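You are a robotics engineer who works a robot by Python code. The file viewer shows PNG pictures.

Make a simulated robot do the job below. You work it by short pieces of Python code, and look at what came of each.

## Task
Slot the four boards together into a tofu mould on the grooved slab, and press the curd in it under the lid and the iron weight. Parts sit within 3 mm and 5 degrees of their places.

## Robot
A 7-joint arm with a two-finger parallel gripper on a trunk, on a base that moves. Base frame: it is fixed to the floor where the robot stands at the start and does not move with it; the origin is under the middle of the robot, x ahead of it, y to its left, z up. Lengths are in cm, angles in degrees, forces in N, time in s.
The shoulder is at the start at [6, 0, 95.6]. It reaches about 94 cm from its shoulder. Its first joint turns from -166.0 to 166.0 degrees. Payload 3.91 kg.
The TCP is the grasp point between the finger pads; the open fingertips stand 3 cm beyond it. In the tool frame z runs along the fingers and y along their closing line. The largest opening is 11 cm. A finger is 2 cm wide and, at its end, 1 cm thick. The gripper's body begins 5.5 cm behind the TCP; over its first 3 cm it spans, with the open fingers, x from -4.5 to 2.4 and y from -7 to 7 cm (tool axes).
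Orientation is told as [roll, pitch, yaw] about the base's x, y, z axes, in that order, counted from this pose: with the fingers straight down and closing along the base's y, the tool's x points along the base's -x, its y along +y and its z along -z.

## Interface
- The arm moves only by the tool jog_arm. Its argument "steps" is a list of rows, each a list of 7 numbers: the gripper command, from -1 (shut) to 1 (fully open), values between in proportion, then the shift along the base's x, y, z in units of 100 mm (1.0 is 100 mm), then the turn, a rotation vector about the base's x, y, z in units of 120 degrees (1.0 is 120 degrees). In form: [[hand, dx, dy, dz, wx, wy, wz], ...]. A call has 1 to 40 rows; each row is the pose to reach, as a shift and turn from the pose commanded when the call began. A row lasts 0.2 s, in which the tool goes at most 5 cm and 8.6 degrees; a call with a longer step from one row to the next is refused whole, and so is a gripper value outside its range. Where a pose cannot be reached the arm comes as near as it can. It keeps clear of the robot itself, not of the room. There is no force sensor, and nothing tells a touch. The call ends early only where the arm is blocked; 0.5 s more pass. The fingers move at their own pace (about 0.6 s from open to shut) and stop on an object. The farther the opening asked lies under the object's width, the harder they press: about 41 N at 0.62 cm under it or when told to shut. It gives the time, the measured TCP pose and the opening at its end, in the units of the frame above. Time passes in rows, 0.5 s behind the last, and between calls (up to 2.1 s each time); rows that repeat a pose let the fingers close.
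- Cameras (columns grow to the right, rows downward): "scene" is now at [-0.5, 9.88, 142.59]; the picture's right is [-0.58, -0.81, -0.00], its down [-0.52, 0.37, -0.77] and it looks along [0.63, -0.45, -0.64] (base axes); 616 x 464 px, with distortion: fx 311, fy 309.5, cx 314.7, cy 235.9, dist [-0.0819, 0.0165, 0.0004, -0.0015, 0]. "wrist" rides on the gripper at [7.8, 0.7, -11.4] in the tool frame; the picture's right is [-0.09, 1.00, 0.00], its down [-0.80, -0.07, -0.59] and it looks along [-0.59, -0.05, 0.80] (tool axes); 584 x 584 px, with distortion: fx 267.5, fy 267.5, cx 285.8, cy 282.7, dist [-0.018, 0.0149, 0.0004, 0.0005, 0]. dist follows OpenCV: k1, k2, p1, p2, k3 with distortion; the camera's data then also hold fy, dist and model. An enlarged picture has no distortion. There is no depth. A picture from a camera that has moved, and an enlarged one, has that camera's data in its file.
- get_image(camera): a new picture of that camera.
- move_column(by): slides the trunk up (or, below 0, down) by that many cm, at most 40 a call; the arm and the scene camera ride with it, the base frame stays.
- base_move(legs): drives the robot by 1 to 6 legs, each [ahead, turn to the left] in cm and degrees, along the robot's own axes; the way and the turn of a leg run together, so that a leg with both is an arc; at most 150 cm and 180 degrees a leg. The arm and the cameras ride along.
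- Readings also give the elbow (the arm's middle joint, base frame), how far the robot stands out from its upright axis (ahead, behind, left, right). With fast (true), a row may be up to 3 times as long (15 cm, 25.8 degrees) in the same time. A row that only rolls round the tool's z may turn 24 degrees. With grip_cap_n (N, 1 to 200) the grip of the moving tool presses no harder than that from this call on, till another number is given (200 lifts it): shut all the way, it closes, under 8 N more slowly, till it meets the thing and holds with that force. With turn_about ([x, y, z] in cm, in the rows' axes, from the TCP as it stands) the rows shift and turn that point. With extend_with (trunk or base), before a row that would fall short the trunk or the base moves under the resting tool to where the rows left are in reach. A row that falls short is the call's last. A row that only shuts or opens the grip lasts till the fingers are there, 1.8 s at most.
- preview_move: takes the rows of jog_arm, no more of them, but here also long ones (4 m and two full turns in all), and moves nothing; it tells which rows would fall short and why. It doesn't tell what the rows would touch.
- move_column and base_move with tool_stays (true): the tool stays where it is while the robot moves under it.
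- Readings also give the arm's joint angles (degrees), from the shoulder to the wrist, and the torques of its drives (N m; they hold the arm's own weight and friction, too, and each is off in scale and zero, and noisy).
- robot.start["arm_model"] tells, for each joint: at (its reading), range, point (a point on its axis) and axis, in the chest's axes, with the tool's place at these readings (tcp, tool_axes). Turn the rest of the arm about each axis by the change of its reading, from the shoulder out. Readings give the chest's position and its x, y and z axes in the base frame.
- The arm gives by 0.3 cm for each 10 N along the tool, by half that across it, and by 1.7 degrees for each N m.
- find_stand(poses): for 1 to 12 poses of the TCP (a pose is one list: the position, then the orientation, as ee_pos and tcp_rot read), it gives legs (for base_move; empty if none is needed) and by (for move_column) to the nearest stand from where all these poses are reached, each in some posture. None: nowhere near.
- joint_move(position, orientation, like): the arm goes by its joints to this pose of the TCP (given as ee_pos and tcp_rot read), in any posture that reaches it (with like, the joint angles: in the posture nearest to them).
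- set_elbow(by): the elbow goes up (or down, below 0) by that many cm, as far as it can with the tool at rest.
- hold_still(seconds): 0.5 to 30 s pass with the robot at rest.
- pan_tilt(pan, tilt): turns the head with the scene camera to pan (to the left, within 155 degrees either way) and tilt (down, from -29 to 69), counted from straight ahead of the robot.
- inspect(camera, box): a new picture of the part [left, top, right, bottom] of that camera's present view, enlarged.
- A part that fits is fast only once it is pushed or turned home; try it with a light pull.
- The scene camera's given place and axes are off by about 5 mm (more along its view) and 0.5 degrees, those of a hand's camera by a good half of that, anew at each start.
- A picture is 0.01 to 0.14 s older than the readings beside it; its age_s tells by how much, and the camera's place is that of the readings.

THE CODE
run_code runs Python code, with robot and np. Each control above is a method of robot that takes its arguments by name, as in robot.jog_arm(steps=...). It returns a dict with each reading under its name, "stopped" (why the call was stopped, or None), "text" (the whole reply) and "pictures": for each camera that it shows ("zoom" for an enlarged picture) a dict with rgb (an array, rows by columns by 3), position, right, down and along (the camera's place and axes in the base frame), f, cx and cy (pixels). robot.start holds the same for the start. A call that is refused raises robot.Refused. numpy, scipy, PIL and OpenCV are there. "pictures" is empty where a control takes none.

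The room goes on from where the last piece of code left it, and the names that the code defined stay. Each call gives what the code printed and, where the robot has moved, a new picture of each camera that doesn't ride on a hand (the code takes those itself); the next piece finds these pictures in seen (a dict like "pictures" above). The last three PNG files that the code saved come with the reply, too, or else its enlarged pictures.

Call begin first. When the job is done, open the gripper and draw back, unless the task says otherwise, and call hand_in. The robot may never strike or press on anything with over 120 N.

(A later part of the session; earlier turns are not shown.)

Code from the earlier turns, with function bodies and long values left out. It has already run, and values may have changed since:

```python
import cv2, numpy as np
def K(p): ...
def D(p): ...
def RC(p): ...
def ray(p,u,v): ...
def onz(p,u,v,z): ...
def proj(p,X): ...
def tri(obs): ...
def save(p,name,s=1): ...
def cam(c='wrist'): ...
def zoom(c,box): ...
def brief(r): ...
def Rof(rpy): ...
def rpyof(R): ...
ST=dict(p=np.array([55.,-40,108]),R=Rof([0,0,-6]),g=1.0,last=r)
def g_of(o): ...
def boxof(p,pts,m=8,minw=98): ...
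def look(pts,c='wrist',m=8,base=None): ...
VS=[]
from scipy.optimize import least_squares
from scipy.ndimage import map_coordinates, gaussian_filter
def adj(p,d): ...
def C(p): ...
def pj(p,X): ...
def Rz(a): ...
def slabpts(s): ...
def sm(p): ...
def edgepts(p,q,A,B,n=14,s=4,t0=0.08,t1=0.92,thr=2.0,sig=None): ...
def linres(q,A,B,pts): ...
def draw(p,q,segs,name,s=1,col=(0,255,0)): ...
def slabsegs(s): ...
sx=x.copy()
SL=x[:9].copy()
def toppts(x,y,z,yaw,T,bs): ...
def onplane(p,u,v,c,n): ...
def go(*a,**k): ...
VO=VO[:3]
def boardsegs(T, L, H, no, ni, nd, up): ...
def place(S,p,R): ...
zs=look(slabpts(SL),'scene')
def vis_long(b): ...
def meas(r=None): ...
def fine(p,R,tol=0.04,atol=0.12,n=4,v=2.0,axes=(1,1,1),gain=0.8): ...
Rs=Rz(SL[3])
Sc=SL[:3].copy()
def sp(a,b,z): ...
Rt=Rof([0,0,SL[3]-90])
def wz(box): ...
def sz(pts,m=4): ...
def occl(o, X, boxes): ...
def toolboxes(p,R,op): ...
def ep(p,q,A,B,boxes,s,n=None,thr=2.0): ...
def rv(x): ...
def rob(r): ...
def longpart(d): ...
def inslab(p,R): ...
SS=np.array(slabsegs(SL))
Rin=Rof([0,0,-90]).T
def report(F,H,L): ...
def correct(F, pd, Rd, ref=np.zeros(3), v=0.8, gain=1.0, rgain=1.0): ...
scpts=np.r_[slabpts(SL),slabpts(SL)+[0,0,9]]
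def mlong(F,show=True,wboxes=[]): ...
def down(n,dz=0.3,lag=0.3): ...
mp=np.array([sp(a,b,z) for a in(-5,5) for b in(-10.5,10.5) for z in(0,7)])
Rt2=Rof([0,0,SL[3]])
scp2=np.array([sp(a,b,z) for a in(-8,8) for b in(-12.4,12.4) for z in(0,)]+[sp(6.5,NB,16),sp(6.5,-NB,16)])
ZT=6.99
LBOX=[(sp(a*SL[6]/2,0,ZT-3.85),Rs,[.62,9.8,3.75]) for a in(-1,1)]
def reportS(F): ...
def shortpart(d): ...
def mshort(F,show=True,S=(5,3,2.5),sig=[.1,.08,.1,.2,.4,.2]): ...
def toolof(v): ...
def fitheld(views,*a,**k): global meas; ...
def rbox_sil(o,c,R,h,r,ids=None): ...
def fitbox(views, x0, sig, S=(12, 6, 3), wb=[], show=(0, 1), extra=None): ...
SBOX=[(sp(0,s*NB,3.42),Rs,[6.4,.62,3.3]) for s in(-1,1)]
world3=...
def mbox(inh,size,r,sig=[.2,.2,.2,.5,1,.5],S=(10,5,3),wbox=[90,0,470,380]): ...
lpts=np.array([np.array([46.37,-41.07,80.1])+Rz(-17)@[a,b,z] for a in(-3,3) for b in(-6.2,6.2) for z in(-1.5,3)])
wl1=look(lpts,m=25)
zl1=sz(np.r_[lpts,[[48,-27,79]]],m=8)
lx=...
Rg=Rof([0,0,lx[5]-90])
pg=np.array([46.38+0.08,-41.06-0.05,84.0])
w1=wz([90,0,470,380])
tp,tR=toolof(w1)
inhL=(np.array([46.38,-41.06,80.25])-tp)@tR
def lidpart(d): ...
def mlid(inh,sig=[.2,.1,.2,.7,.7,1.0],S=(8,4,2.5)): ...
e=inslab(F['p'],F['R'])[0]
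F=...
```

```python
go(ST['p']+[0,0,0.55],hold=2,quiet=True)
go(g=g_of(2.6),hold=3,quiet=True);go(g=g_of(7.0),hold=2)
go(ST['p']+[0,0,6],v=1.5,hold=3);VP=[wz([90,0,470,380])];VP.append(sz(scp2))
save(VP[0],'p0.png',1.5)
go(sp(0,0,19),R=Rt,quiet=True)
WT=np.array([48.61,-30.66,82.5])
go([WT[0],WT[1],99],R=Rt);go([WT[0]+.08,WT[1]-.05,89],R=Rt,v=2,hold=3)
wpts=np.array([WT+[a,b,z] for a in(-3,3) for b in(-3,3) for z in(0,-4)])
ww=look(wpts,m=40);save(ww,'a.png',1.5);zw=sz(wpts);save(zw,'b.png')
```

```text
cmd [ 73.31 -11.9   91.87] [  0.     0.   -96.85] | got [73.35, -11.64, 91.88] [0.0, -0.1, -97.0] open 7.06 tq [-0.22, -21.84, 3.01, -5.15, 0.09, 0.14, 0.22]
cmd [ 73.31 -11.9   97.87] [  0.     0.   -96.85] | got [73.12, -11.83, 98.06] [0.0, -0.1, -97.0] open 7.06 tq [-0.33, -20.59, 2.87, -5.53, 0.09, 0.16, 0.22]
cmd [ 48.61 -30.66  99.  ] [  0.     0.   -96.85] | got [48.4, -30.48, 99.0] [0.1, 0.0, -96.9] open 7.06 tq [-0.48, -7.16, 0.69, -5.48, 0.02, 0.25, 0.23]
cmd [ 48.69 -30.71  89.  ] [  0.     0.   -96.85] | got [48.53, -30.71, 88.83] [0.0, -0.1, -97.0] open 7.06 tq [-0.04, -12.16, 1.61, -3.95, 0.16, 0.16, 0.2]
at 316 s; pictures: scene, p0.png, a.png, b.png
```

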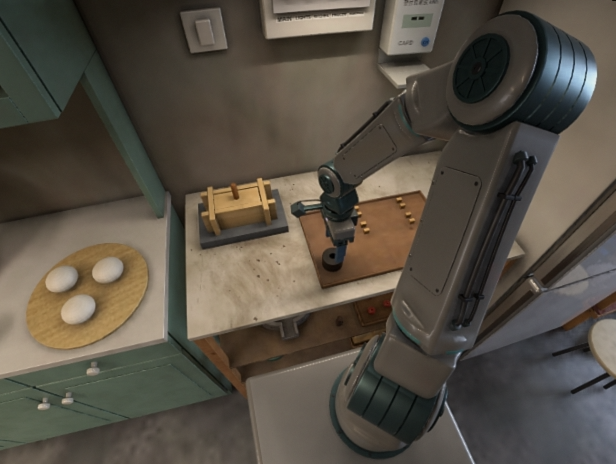

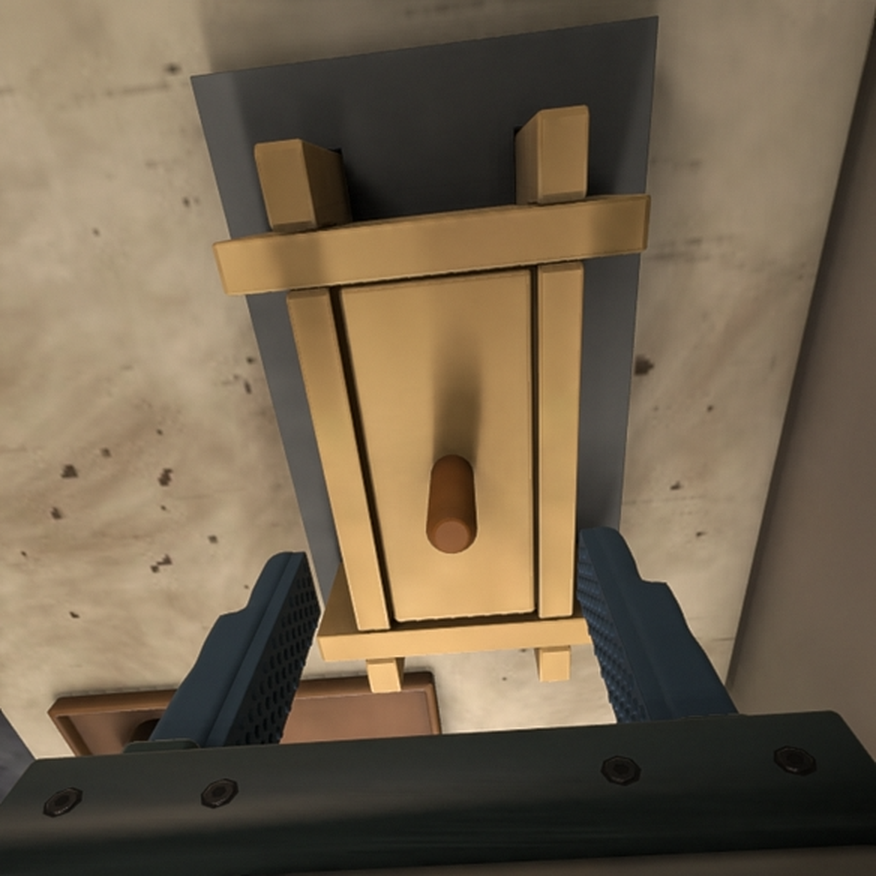

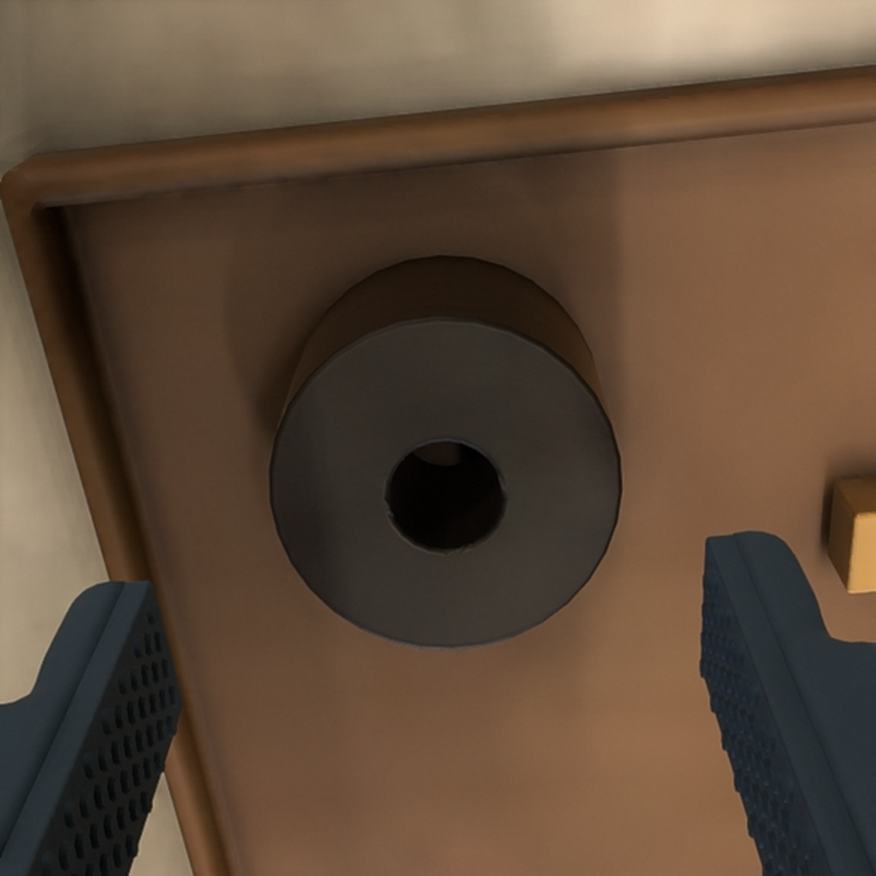

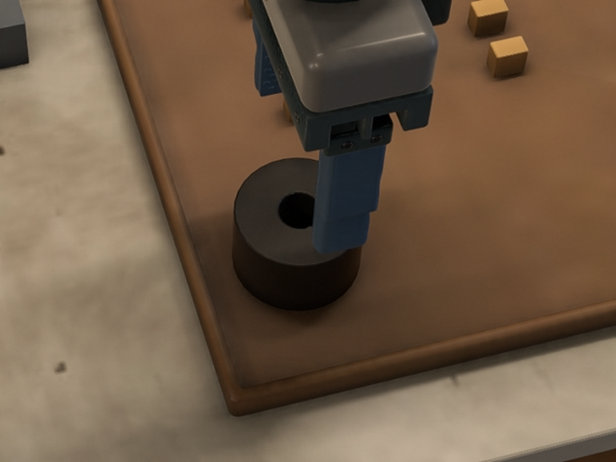

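```python
def circ(q,uv,z):
    P=np.array([onz(q,u,v,z) for u,v in uv])[:,:2];A=np.c_[2*P,np.ones(len(P))];s=np.linalg.lstsq(A,(P**2).sum(1),rcond=None)[0];r=np.sqrt(s[2]+s[0]**2+s[1]**2)
    return s[:2],round(r,3),np.round(np.linalg.norm(P-s[:2],axis=1)-r,2)
q=C(ww)
outer=np.array([(270,480),(622,480),(440,317),(450,647),(320,367),(575,370),(330,608),(575,597)])/1.5
hole=np.array([(387,495),(505,495),(444,440),(448,552)])/1.5
for z in(82.3,82.5,82.7):print(z,circ(q,outer,z),circ(q,hole,z))
print('bottom',circ(q,np.array([(440,255),(340,298),(545,290),(590,352),(303,355)])/1.5,78.65))
print(toolof(ww)[0])
q=C(VP[0]);print('peg top',[(onz(q,451/1.5,533/1.5,Sc[2]+z)-Sc)@Rs for z in(11.4,11.5,11.6)],'lid corners',[(onz(q,u/1.5,v/1.5,Sc[2]+6.72)-Sc)@Rs for u,v in[(340,288),(531,270),(535,612),(394,621)]])
```

```text
82.3 (array([ 48.68, -30.48]), np.float64(2.72), array([ 0.  ,  0.  , -0.  , -0.03, -0.  , -0.  ,  0.01,  0.02])) (array([ 48.68, -30.5 ]), np.float64(0.921), array([-0., -0.,  0.,  0.]))
82.5 (array([ 48.7, -30.4]), np.float64(2.69), array([ 0.  ,  0.  , -0.  , -0.03, -0.  , -0.  ,  0.01,  0.02])) (array([ 48.7 , -30.42]), np.float64(0.91), array([-0., -0.,  0.,  0.]))
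82.7 (array([ 48.72, -30.31]), np.float64(2.66), array([ 0.  ,  0.  , -0.  , -0.03, -0.  , -0.  ,  0.01,  0.02])) (array([ 48.72, -30.33]), np.float64(0.9), array([-0., -0.,  0.,  0.]))
bottom (array([ 48.67, -30.54]), np.float64(2.73), array([ 0., -0., -0.,  0.,  0.]))
[ 48.45 -30.68  88.95]
peg top [array([ 0.11,  0.05, 11.4 ]), array([ 0.11,  0.1 , 11.5 ]), array([ 0.12,  0.15, 11.6 ])] lid corners [array([-2.78,  6.3 ,  6.72]), array([3.08, 6.24, 6.72]), array([ 3.07, -6.11,  6.72]), array([-2.92, -6.04,  6.72])]
at 316 s; pictures: none, as the robot has not moved
```

```python
tp,tR=toolof(VP[0]);op=ST['last']['opening']
FL=fitheld(VP,lidpart,((sp(0,0.05,6.77)-tp)@tR,tR.T@Rs),[.3,.3,.1,.3,.3,1.0],world3,wboxes=LBOX+SBOX,dims=[5.83,12.4,1.5],dsig=[.05,.05,.05],S=(4,3,2.5),show=False);print('lid',*inslab(FL['p'],FL['R']))
print('peg top',(onz(FL['Q'][0],451/1.5,533/1.5,Sc[2]+11.5)-Sc)@Rs)
pg=np.array([48.68+0.12,-30.52-0.04,82.7])
go(pg+[0,0,3],R=Rt,v=1.5,quiet=True);go(pg,R=Rt,v=0.8,hold=3)
go(g=-1,hold=5,grip_cap_n=12);go(g=-1,hold=3,grip_cap_n=45)
w1=wz([90,0,470,380]);tp,tR=toolof(w1);inhW=(np.array([48.68,-30.5,82.3])-tp)@tR;print(inhW)
go(pg+[0,0,1.5],R=Rt,v=0.4,hold=4);w2=wz([90,0,470,380])
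save(np.concatenate([w1['rgb'],w2['rgb']],1),'a.png')
```

```text
cost 26.4 n 255 tool err [-0.03 -0.01  0.03  0.01  0.12  0.01] inhand [-0.1   0.14 10.31] [0.02 0.01 0.21] dims [ 5.85 12.41  1.5 ]
lid [0.04 0.05 6.78] [ 0.    0.13 -0.2 ]
peg top [ 0.07  0.07 11.5 ]
cmd [ 48.8  -30.56  82.7 ] [  0.     0.   -96.85] | got [48.67, -30.44, 82.89] [0.0, -0.1, -97.0] open 7.06 tq [-0.2, -14.34, 1.59, -3.08, 0.11, 0.21, 0.21]
cmd [ 48.8  -30.56  82.7 ] [  0.     0.   -96.85] | got [48.68, -30.42, 82.88] [0.0, -0.1, -97.0] open 5.51 tq [-0.08, -14.04, 1.54, -2.95, -0.02, -0.19, 0.22]
cmd [ 48.8  -30.56  82.7 ] [  0.     0.   -96.85] | got [48.69, -30.42, 82.88] [0.0, -0.1, -97.0] open 5.48 tq [0.22, -13.14, 1.85, -3.14, 0.14, -0.04, 0.19]
[0.01 0.16 0.54]
cmd [ 48.8  -30.56  84.2 ] [  0.     0.   -96.85] | got [48.68, -30.44, 84.31] [-0.1, -0.1, -97.0] open 5.48 tq [-0.29, -15.2, 2.02, -3.95, 0.07, 0.15, 0.22]
at 323 s; pictures: scene, a.png
```

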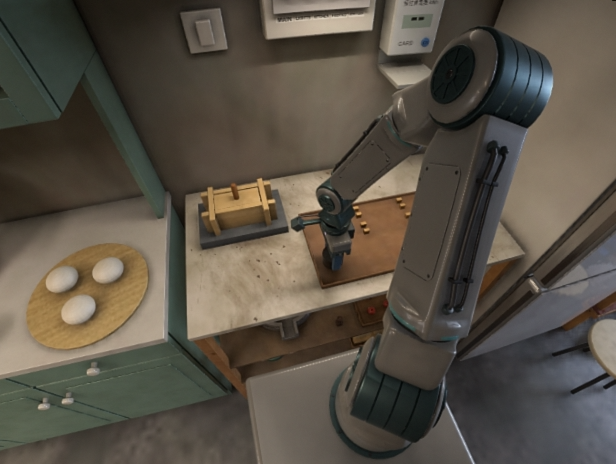

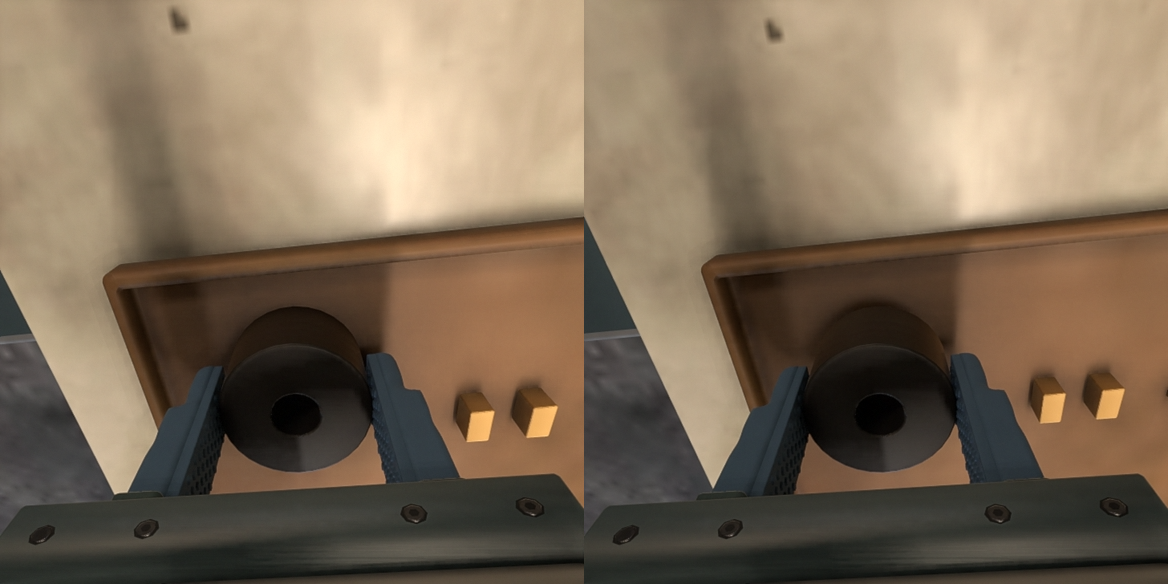

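```python
go([pg[0],pg[1],100],R=Rt,v=1.5)
go(sp(0.2,0,18.8),R=Rt,v=1.8,hold=2)
go(sp(0.2,0,11.5+4.2+0.8),R=Rt,v=0.6,hold=4)
def arc(r,z,a0,a1,step=15):
    n=int(np.ceil((a1-a0)/step));A=np.radians(np.linspace(a0,a1,n+1));k=2/(1+np.cos((A[1]-A[0])/2));P=np.c_[r*k*np.cos(A),r*k*np.sin(A),np.full(n+1,z)];return [(P[i],P[i+1]) for i in range(n)]
def wtpart(d):
    r,H=d
    Wr=arc(r,-0.03,200,340)+arc(r,-H+.03,45,135)+arc(0.9,-.03,0,360,30)
    Sg=arc(r,-0.03,20,80)+arc(r,-0.03,280,340)+arc(r,-H+.03,110,250)+[((0,s*r,-.4),(0,s*r,-H+.4)) for s in(-1,1)]
    return dict(wrist=np.array(Wr,float),scene=np.array(Sg,float),box=(np.array([0,0,-H/2]),[r,r,H/2]))
_tb=toolboxes
def toolboxes(p,R,op):
    B=[(p+R@[0,s*(op/2+0.9),-1.0],R,[1.15,.95,4.2]) for s in(-1,1)]
    B.append((p+R@[-1,0,-8.5],R,[3.8,7.4,3.2]));B.append((p+R@[0,0,-5.6],R,[2.6,7.4,1.2]));return B
def mwt(inh,sig=[.2,.1,.2,.4,.7,.01],S=(8,4,2.5)):
    w=wz([110,0,450,340]);z=sz(scp2)
    F=fitheld([w,z],wtpart,inh,sig,world3,wboxes=LBOX+SBOX,dims=[2.72,3.65],dsig=[.03,.1],S=S);print('top',*inslab(F['p'],F['R']),'bottom',(F['p']+F['R']@[0,0,-F['dims'][1]]-Sc)@Rs);return F
F=mwt((inhW*[1,0,1],Rin))
```

```text
cmd [ 48.8  -30.56 100.  ] [  0.     0.   -96.85] | got [48.62, -30.48, 100.03] [0.0, 0.0, -97.0] open 5.48 tq [-0.74, -7.96, 0.97, -6.56, 0.03, 0.06, 0.25]
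cmd [ 73.25 -11.95  99.85] [  0.     0.   -96.85] | got [73.02, -12.01, 99.89] [0.0, -0.1, -97.0] open 5.48 tq [0.12, -24.29, 3.79, -6.46, 0.11, 0.03, 0.21]
cmd [ 73.25 -11.95  97.55] [  0.     0.   -96.85] | got [73.12, -11.8, 97.59] [0.0, -0.1, -97.0] open 5.48 tq [-0.13, -24.48, 3.78, -6.59, 0.1, 0.14, 0.23]
cost 36.9 n 278 tool err [ 0.04 -0.02 -0.04  0.11  0.11  0.03] inhand [-0.02  0.01  0.61] [ 0.08 -0.75 -0.  ] dims [2.72 3.72]
top [-0.01  0.03 15.91] [-0.67  0.19 -0.07] bottom [-0.02 -0.01 12.19]
at 332 s; pictures: scene, v0.png, v1.png
```

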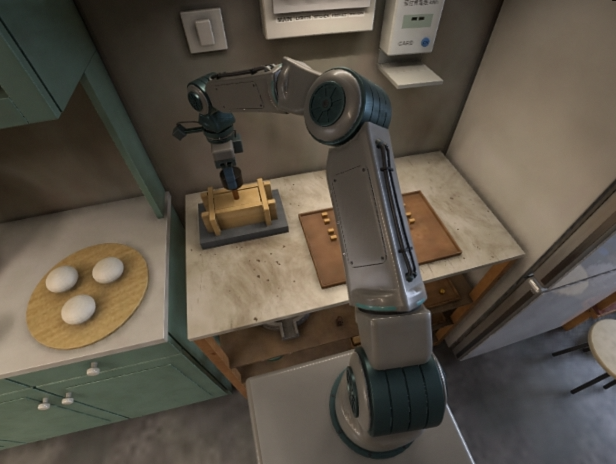

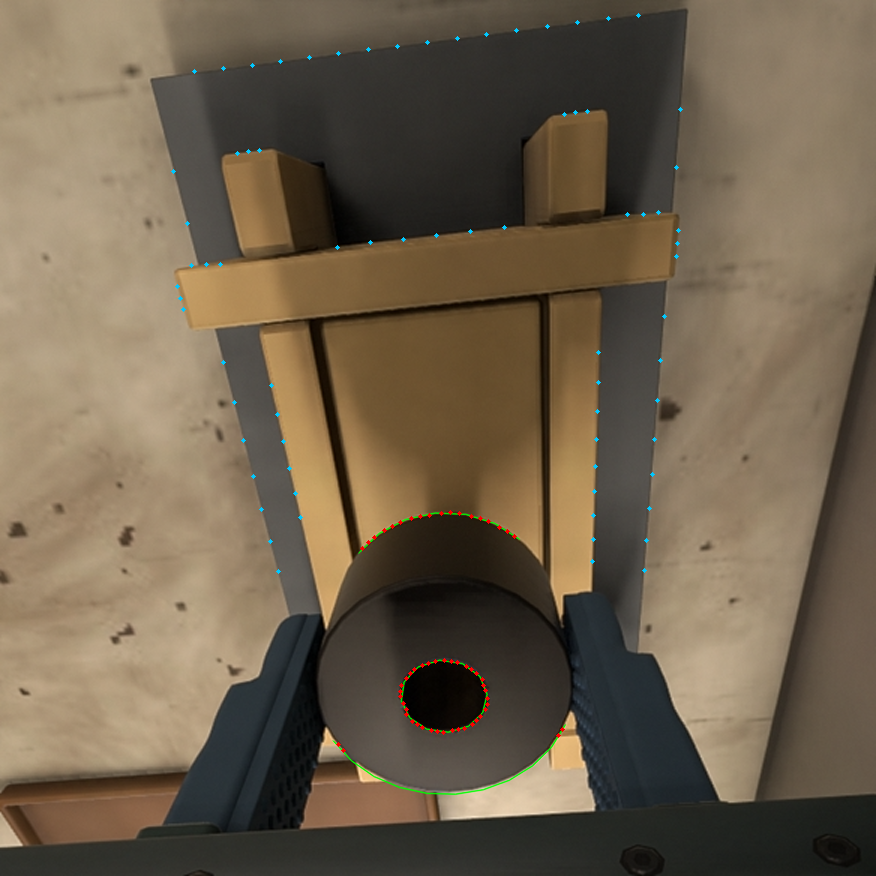

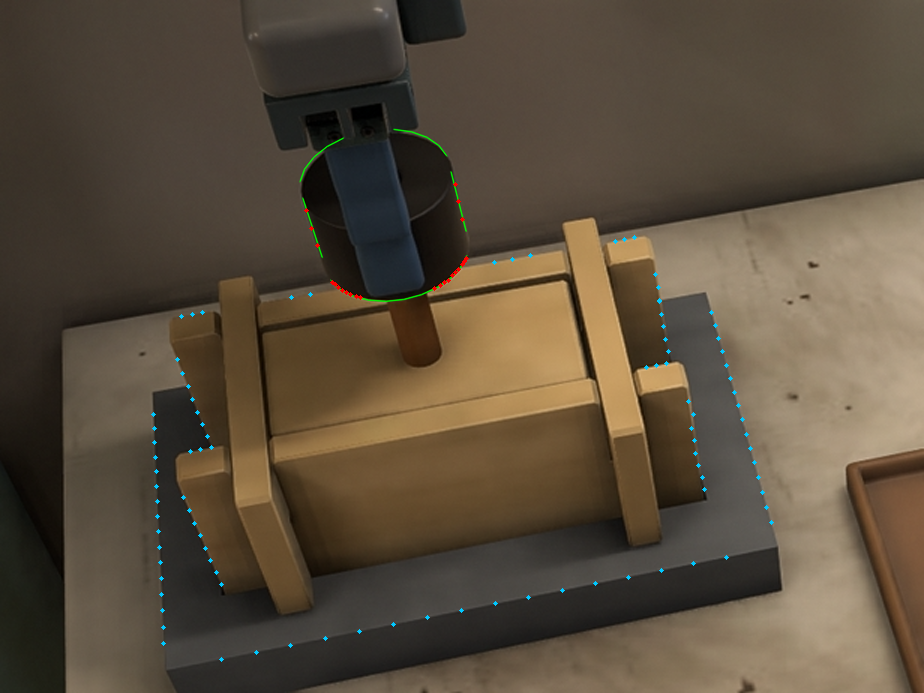

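```python
go(ST['p']+Rs@[0.06,0.05,-0.4],v=0.4,hold=2)
down(17,0.31,lag=0.3)
F=mwt(F['inh'],S=(5,3,2.5))
```

```text
cmd [ 73.31 -11.9   97.15] [  0.     0.   -96.85] | got [73.3, -11.74, 97.08] [-0.1, -0.1, -97.0] open 5.48 tq [-0.73, -23.79, 3.61, -6.62, 0.05, 0.02, 0.24]
z 96.84 lag 0.00 [-0.11  0.19] [0.0, -0.1, -97.0] [-0.2, -24.26, 3.77, -6.56, 0.13, 0.16, 0.22]
z 96.66 lag 0.13 [-0.01  0.1 ] [0.0, -0.1, -97.0] [0.06, -23.46, 3.59, -6.76, 0.07, 0.1, 0.18]
z 96.23 lag 0.01 [ 0.02 -0.02] [-0.1, -0.1, -97.0] [-0.38, -24.47, 3.73, -6.4, 0.07, 0.07, 0.23]
z 95.90 lag -0.01 [-0.13  0.1 ] [-0.1, -0.1, -97.0] [-0.33, -24.3, 3.78, -6.52, 0.12, 0.2, 0.23]
z 95.79 lag 0.19 [-0.13  0.12] [-0.1, -0.1, -97.0] [-0.09, -24.75, 3.75, -6.33, 0.06, 0.07, 0.23]
z 95.31 lag 0.02 [-0.16  0.01] [-0.1, -0.1, -97.0] [-0.57, -24.48, 3.64, -6.69, 0.03, 0.25, 0.24]
z 95.04 lag 0.06 [-0.24  0.1 ] [0.0, -0.1, -97.0] [-0.41, -24.89, 3.67, -6.3, 0.06, 0.08, 0.25]
z 94.80 lag 0.13 [-0.26  0.14] [0.0, -0.1, -97.0] [-0.26, -24.88, 3.79, -6.22, 0.12, 0.11, 0.24]
z 94.45 lag 0.09 [-0.26 -0.05] [0.0, -0.1, -97.0] [0.26, -24.9, 3.8, -6.22, 0.11, 0.08, 0.2]
z 94.18 lag 0.13 [-0.14 -0.07] [-0.1, -0.1, -97.0] [-0.37, -24.8, 3.76, -6.39, 0.09, 0.15, 0.23]
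z 93.80 lag 0.06 [-0.16 -0.01] [-0.1, -0.1, -97.0] [-0.32, -24.59, 3.84, -6.44, 0.09, 0.16, 0.22]
z 93.53 lag 0.10 [-0.18  0.03] [0.0, -0.1, -97.0] [-0.75, -24.06, 3.75, -6.45, 0.09, 0.26, 0.21]
z 93.26 lag 0.14 [-0.16  0.05] [0.0, -0.1, -97.0] [-0.34, -24.29, 3.73, -6.32, 0.08, 0.05, 0.19]
z 93.01 lag 0.20 [-0.19  0.08] [0.0, -0.1, -97.0] [-0.34, -24.49, 3.81, -6.08, 0.08, 0.1, 0.24]
z 92.57 lag 0.07 [-0.25  0.07] [0.0, -0.1, -97.0] [0.14, -25.08, 3.97, -6.1, 0.09, 0.13, 0.22]
z 92.27 lag 0.08 [-0.13  0.03] [-0.1, -0.1, -97.0] [-0.31, -24.96, 3.97, -6.17, 0.08, 0.12, 0.24]
z 91.97 lag 0.09 [-0.17  0.09] [0.0, -0.1, -97.0] [-0.15, -24.58, 3.78, -5.92, 0.06, 0.06, 0.25]
cost 46.0 n 251 tool err [-0.09  0.02  0.03  0.08  0.11 -0.07] inhand [-0.02  0.    0.67] [-0.02  0.1   0.  ] dims [2.73 3.62]
top [ 0.01  0.04 10.36] [-0.59  0.17 -0.07] bottom [0.   0.   6.74]
at 343 s; pictures: scene, v0.png, v1.png
```

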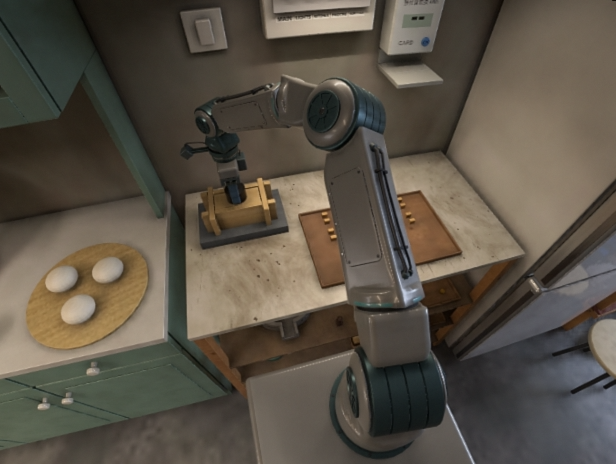

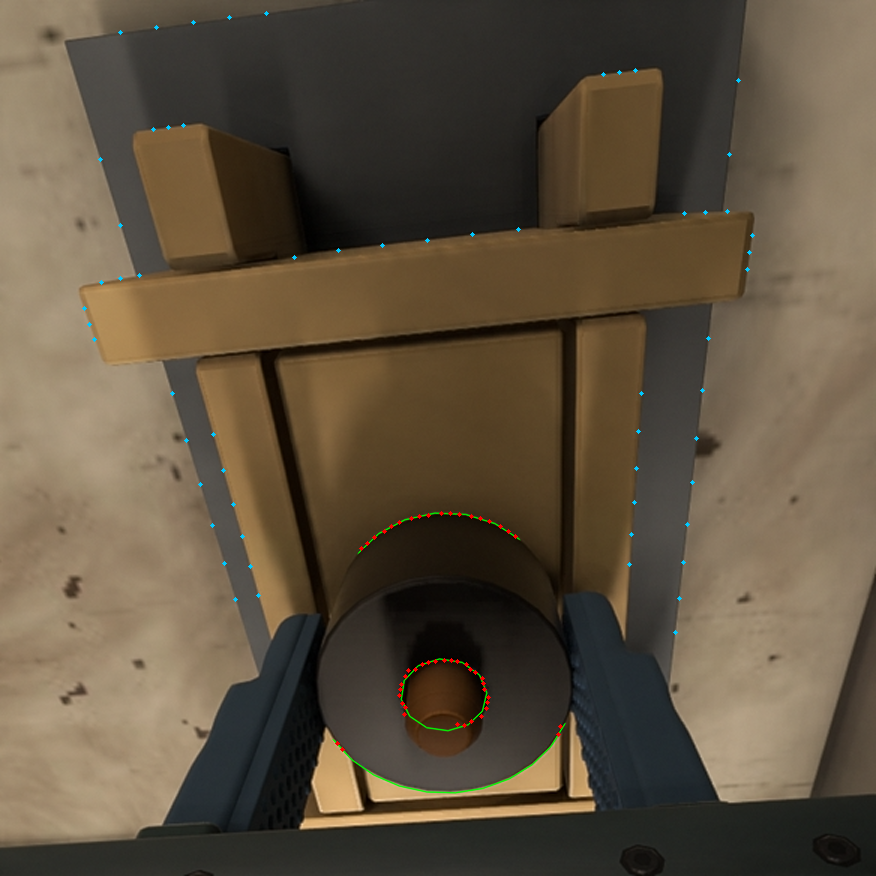

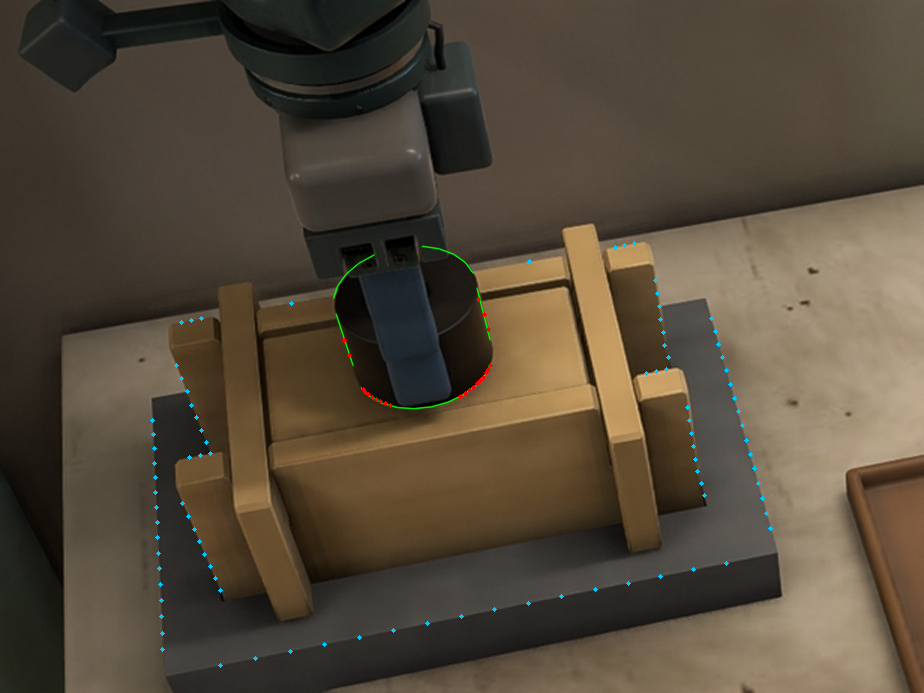

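```python
down(3,0.15,lag=0.17)
go(g=g_of(6.3),hold=3,quiet=True);go(g=g_of(8),hold=2,grip_cap_n=200)
go(ST['p']+[0,0,9],v=1.5,hold=3,g=g_of(8))
go(sp(0,-1,20),R=Rt,g=1,hold=3,quiet=True);VF=[look(mp)]
go(sp(4,0,21),R=Rt2,hold=3,quiet=True);VF.append(look(mp))
go([56,-42,106],R=Rt2,hold=3)
robot.hold_still(seconds=3)
VF.append(sz(scpts))
for i,v in enumerate(VF):save(v,'f%d.png'%i,1.5)
```

```text
z 91.97 lag 0.24 [-0.17  0.09] [0.0, -0.1, -97.0] [-0.39, -21.85, 3.29, -5.71, 0.13, -0.01, 0.19]
z 91.96 lag 0.38 [-0.17  0.09] [0.0, -0.1, -97.0] [-0.56, -20.11, 2.82, -5.07, 0.16, 0.06, 0.19]
cmd [ 73.31 -11.9   91.58] [  0.     0.   -96.85] | got [73.26, -11.78, 91.85] [0.0, -0.1, -97.0] open 7.99 tq [-0.18, -21.6, 3.19, -5.15, 0.08, 0.13, 0.22]
cmd [ 73.31 -11.9  100.58] [  0.     0.   -96.85] | got [73.13, -11.85, 100.69] [0.0, -0.1, -97.0] open 7.99 tq [-0.22, -20.48, 2.86, -5.44, 0.09, 0.13, 0.23]
cmd [ 56. -42. 106.] [ 0.    0.   -6.85] | got [55.85, -42.0, 106.12] [0.1, 0.1, -7.2] open 11.01 tq [-0.56, -13.45, 3.71, -5.22, 0.07, 0.26, 0.24]
at 359 s; pictures: scene, f0.png, f1.png, f2.png
```

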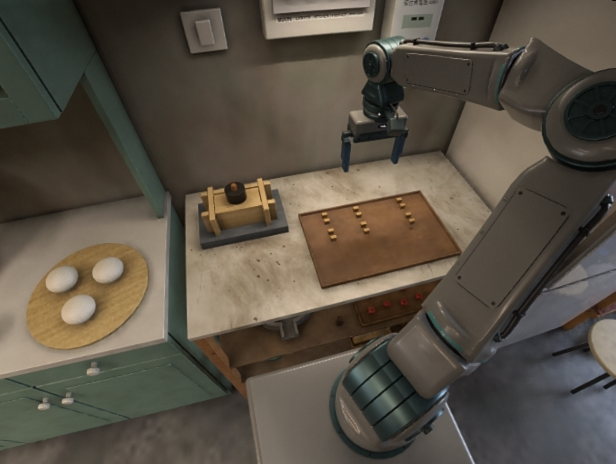

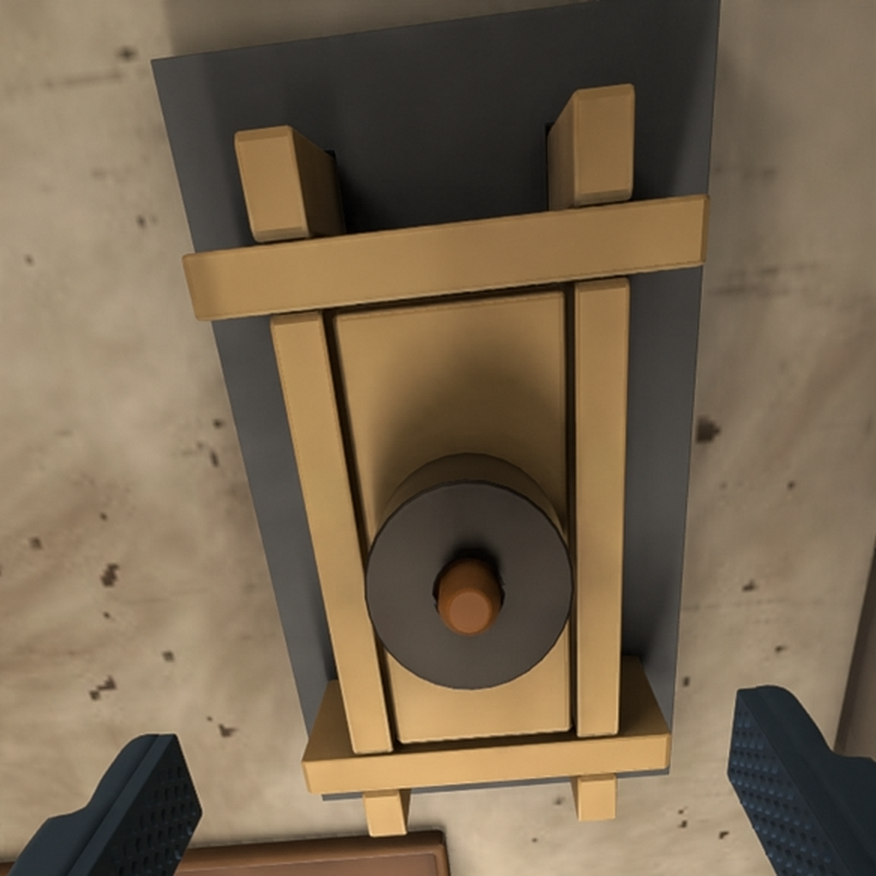

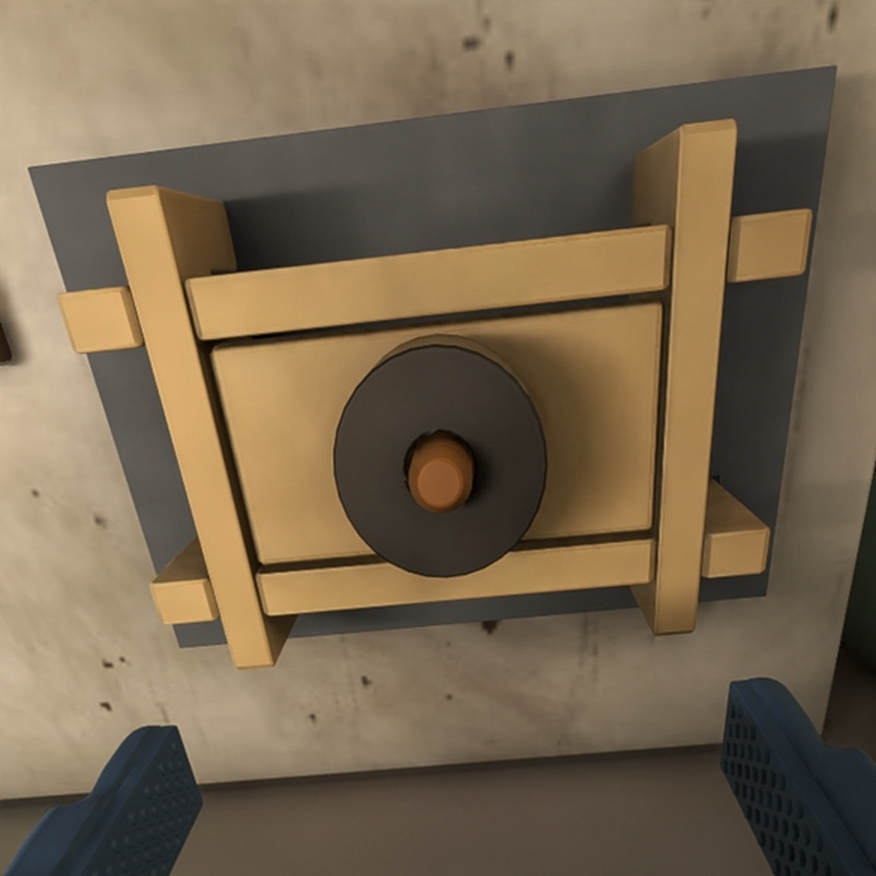

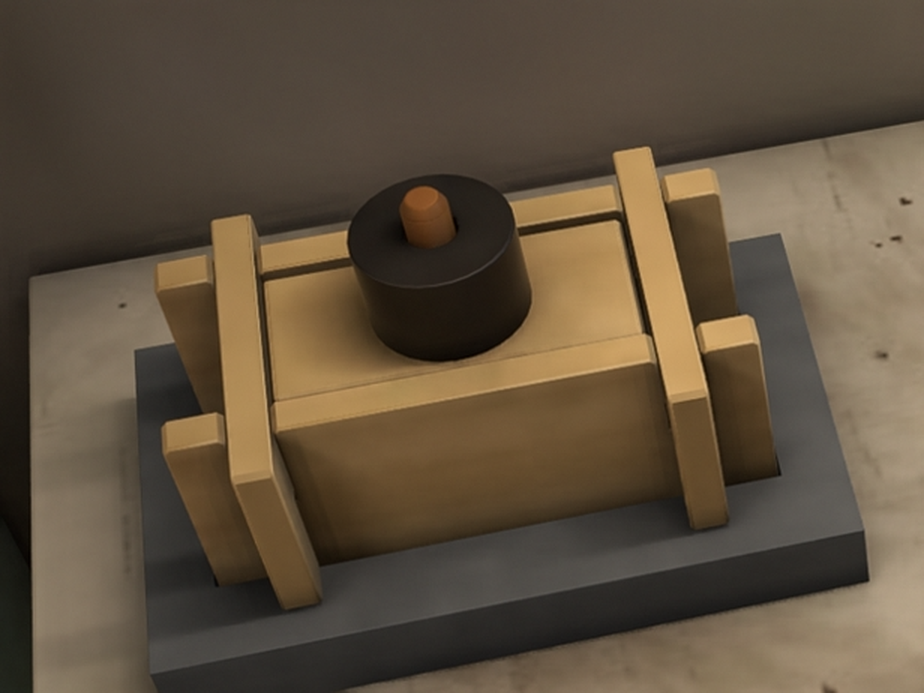

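```python
def refine(v):
    x=np.zeros(6)
    for s in(6,3):
        q=adj(C(v),x);M=[(A,B,ep(v,q,A,B,LBOX+SBOX,s)) for A,B in SS[:4]]
        x=least_squares(lambda x:np.concatenate([x/[.1,.1,.1,.12,.12,.12]]+[rob(linres(adj(C(v),x),A,B,p)) for A,B,p in M if len(p)]),x).x
    return adj(C(v),x)
Q=[refine(v) for v in VF]
def t3(name,*uv):
    X,e=tri([(Q[i],(p[0]+.5)/1.5-.5,(p[1]+.5)/1.5-.5) for i,p in enumerate(uv) if p]);print(name,(X-Sc)@Rs,e)
t3('near long, left ear',(270,183),(770,245),(193,431))
t3('far long, left ear',(603,145),(736,552),(183,270))
t3('near long, right ear',(385,821),(98,320),(726,329))
t3('far long, right ear',(597,805),(184,602),(691,180))
t3('left short, near end',(194,287),(710,128),(252,474))
t3('left short, far end',(704,230),(675,629),(231,219))
t3('right short, near end',(308,777),(133,192),(687,394))
t3('right short, far end',(668,751),(253,664),(632,151))
t3('peg top',(469,606),(439,484),(422,198))
t3('lid far right corner',(571,731),(259,563),(619,221));t3('lid far left corner',(565,291),(653,529),(263,281))
print('weight',(np.r_[circ(Q[1],np.array([(333,460),(547,462),(440,345),(441,577),(360,376),(520,540)])/1.5,Sc[2]+10.4)[0],0]-Sc*[1,1,0])@Rs)
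```

```text
near long, left ear [-3.89  8.86  6.95] [0.04, 0.02, 0.05]
far long, left ear [3.82 8.81 7.05] [0.04, 0.02, 0.05]
near long, right ear [-3.92 -8.94  7.08] [0.11, 0.09, 0.04]
far long, right ear [ 3.78 -8.97  7.05] [0.09, 0.13, 0.05]
left short, near end [-6.28  7.11  6.91] [0.02, 0.04, 0.05]
left short, far end [6.26 7.09 6.84] [0.04, 0.06, 0.04]
right short, near end [-6.41 -7.12  6.84] [0.02, 0.04, 0.03]
right short, far end [ 6.23 -7.24  6.74] [0.04, 0.04, 0.0]
peg top [ 0.03  0.04 11.58] [0.09, 0.03, 0.07]
lid far right corner [ 2.92 -6.25  6.54] [0.04, 0.01, 0.03]
lid far left corner [2.95 6.22 6.71] [0.03, 0.06, 0.04]
weight [-0.04  0.03  0.  ]
at 359 s; pictures: none, as the robot has not moved
```

```python
def prof(v,q,A,B,zs_):
    im=sm(v).mean(2);out=[]
    for z in zs_:
        X=A+(B-A)*np.linspace(.2,.8,40)[:,None]+[0,0,z];uv=pj(q,X);out.append(map_coordinates(im,[uv[:,1],uv[:,0]],order=1).mean())
    return np.array(out)
P=slabpts(SL);zz=np.arange(0.4,-1.5,-0.02)
for nm,v,q,(i,j) in [('scene near',zs,C(zs),(6,7)),('scene far',zs,C(zs),(10,11)),('wrist far',VS[0],adj(C(VS[0]),sx[15:21]),(10,11)),('wrist end',VS[1],adj(C(VS[1]),sx[21:27]),(4,7)),('wrist end2',VS[4],adj(C(VS[4]),sx[39:45]),(5,6))]:
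    p=prof(v,q,P[i],P[j],zz);g=np.gradient(p);a=np.argmin(g);b=np.argmax(g*(zz<-.3));print(nm,'rim %.2f floor %.2f depth %.2f'%(zz[a],zz[b],zz[a]-zz[b]))
save(zs['rgb'][180:360,80:280],'a.png',4)
```

```text
scene near rim -0.04 floor -0.78 depth 0.74
scene far rim -0.00 floor -0.74 depth 0.74
wrist far rim -0.02 floor -0.76 depth 0.74
wrist end rim 0.02 floor -0.78 depth 0.80
wrist end2 rim -0.00 floor -0.74 depth 0.74
at 359 s; pictures: a.png
```

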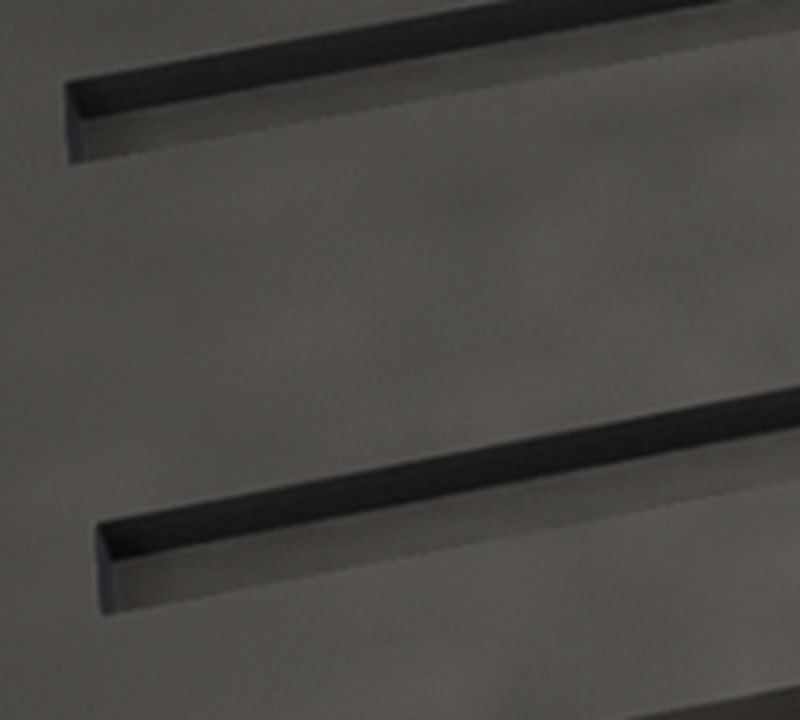

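Request:
hand_in()

```text
Handed in.
```

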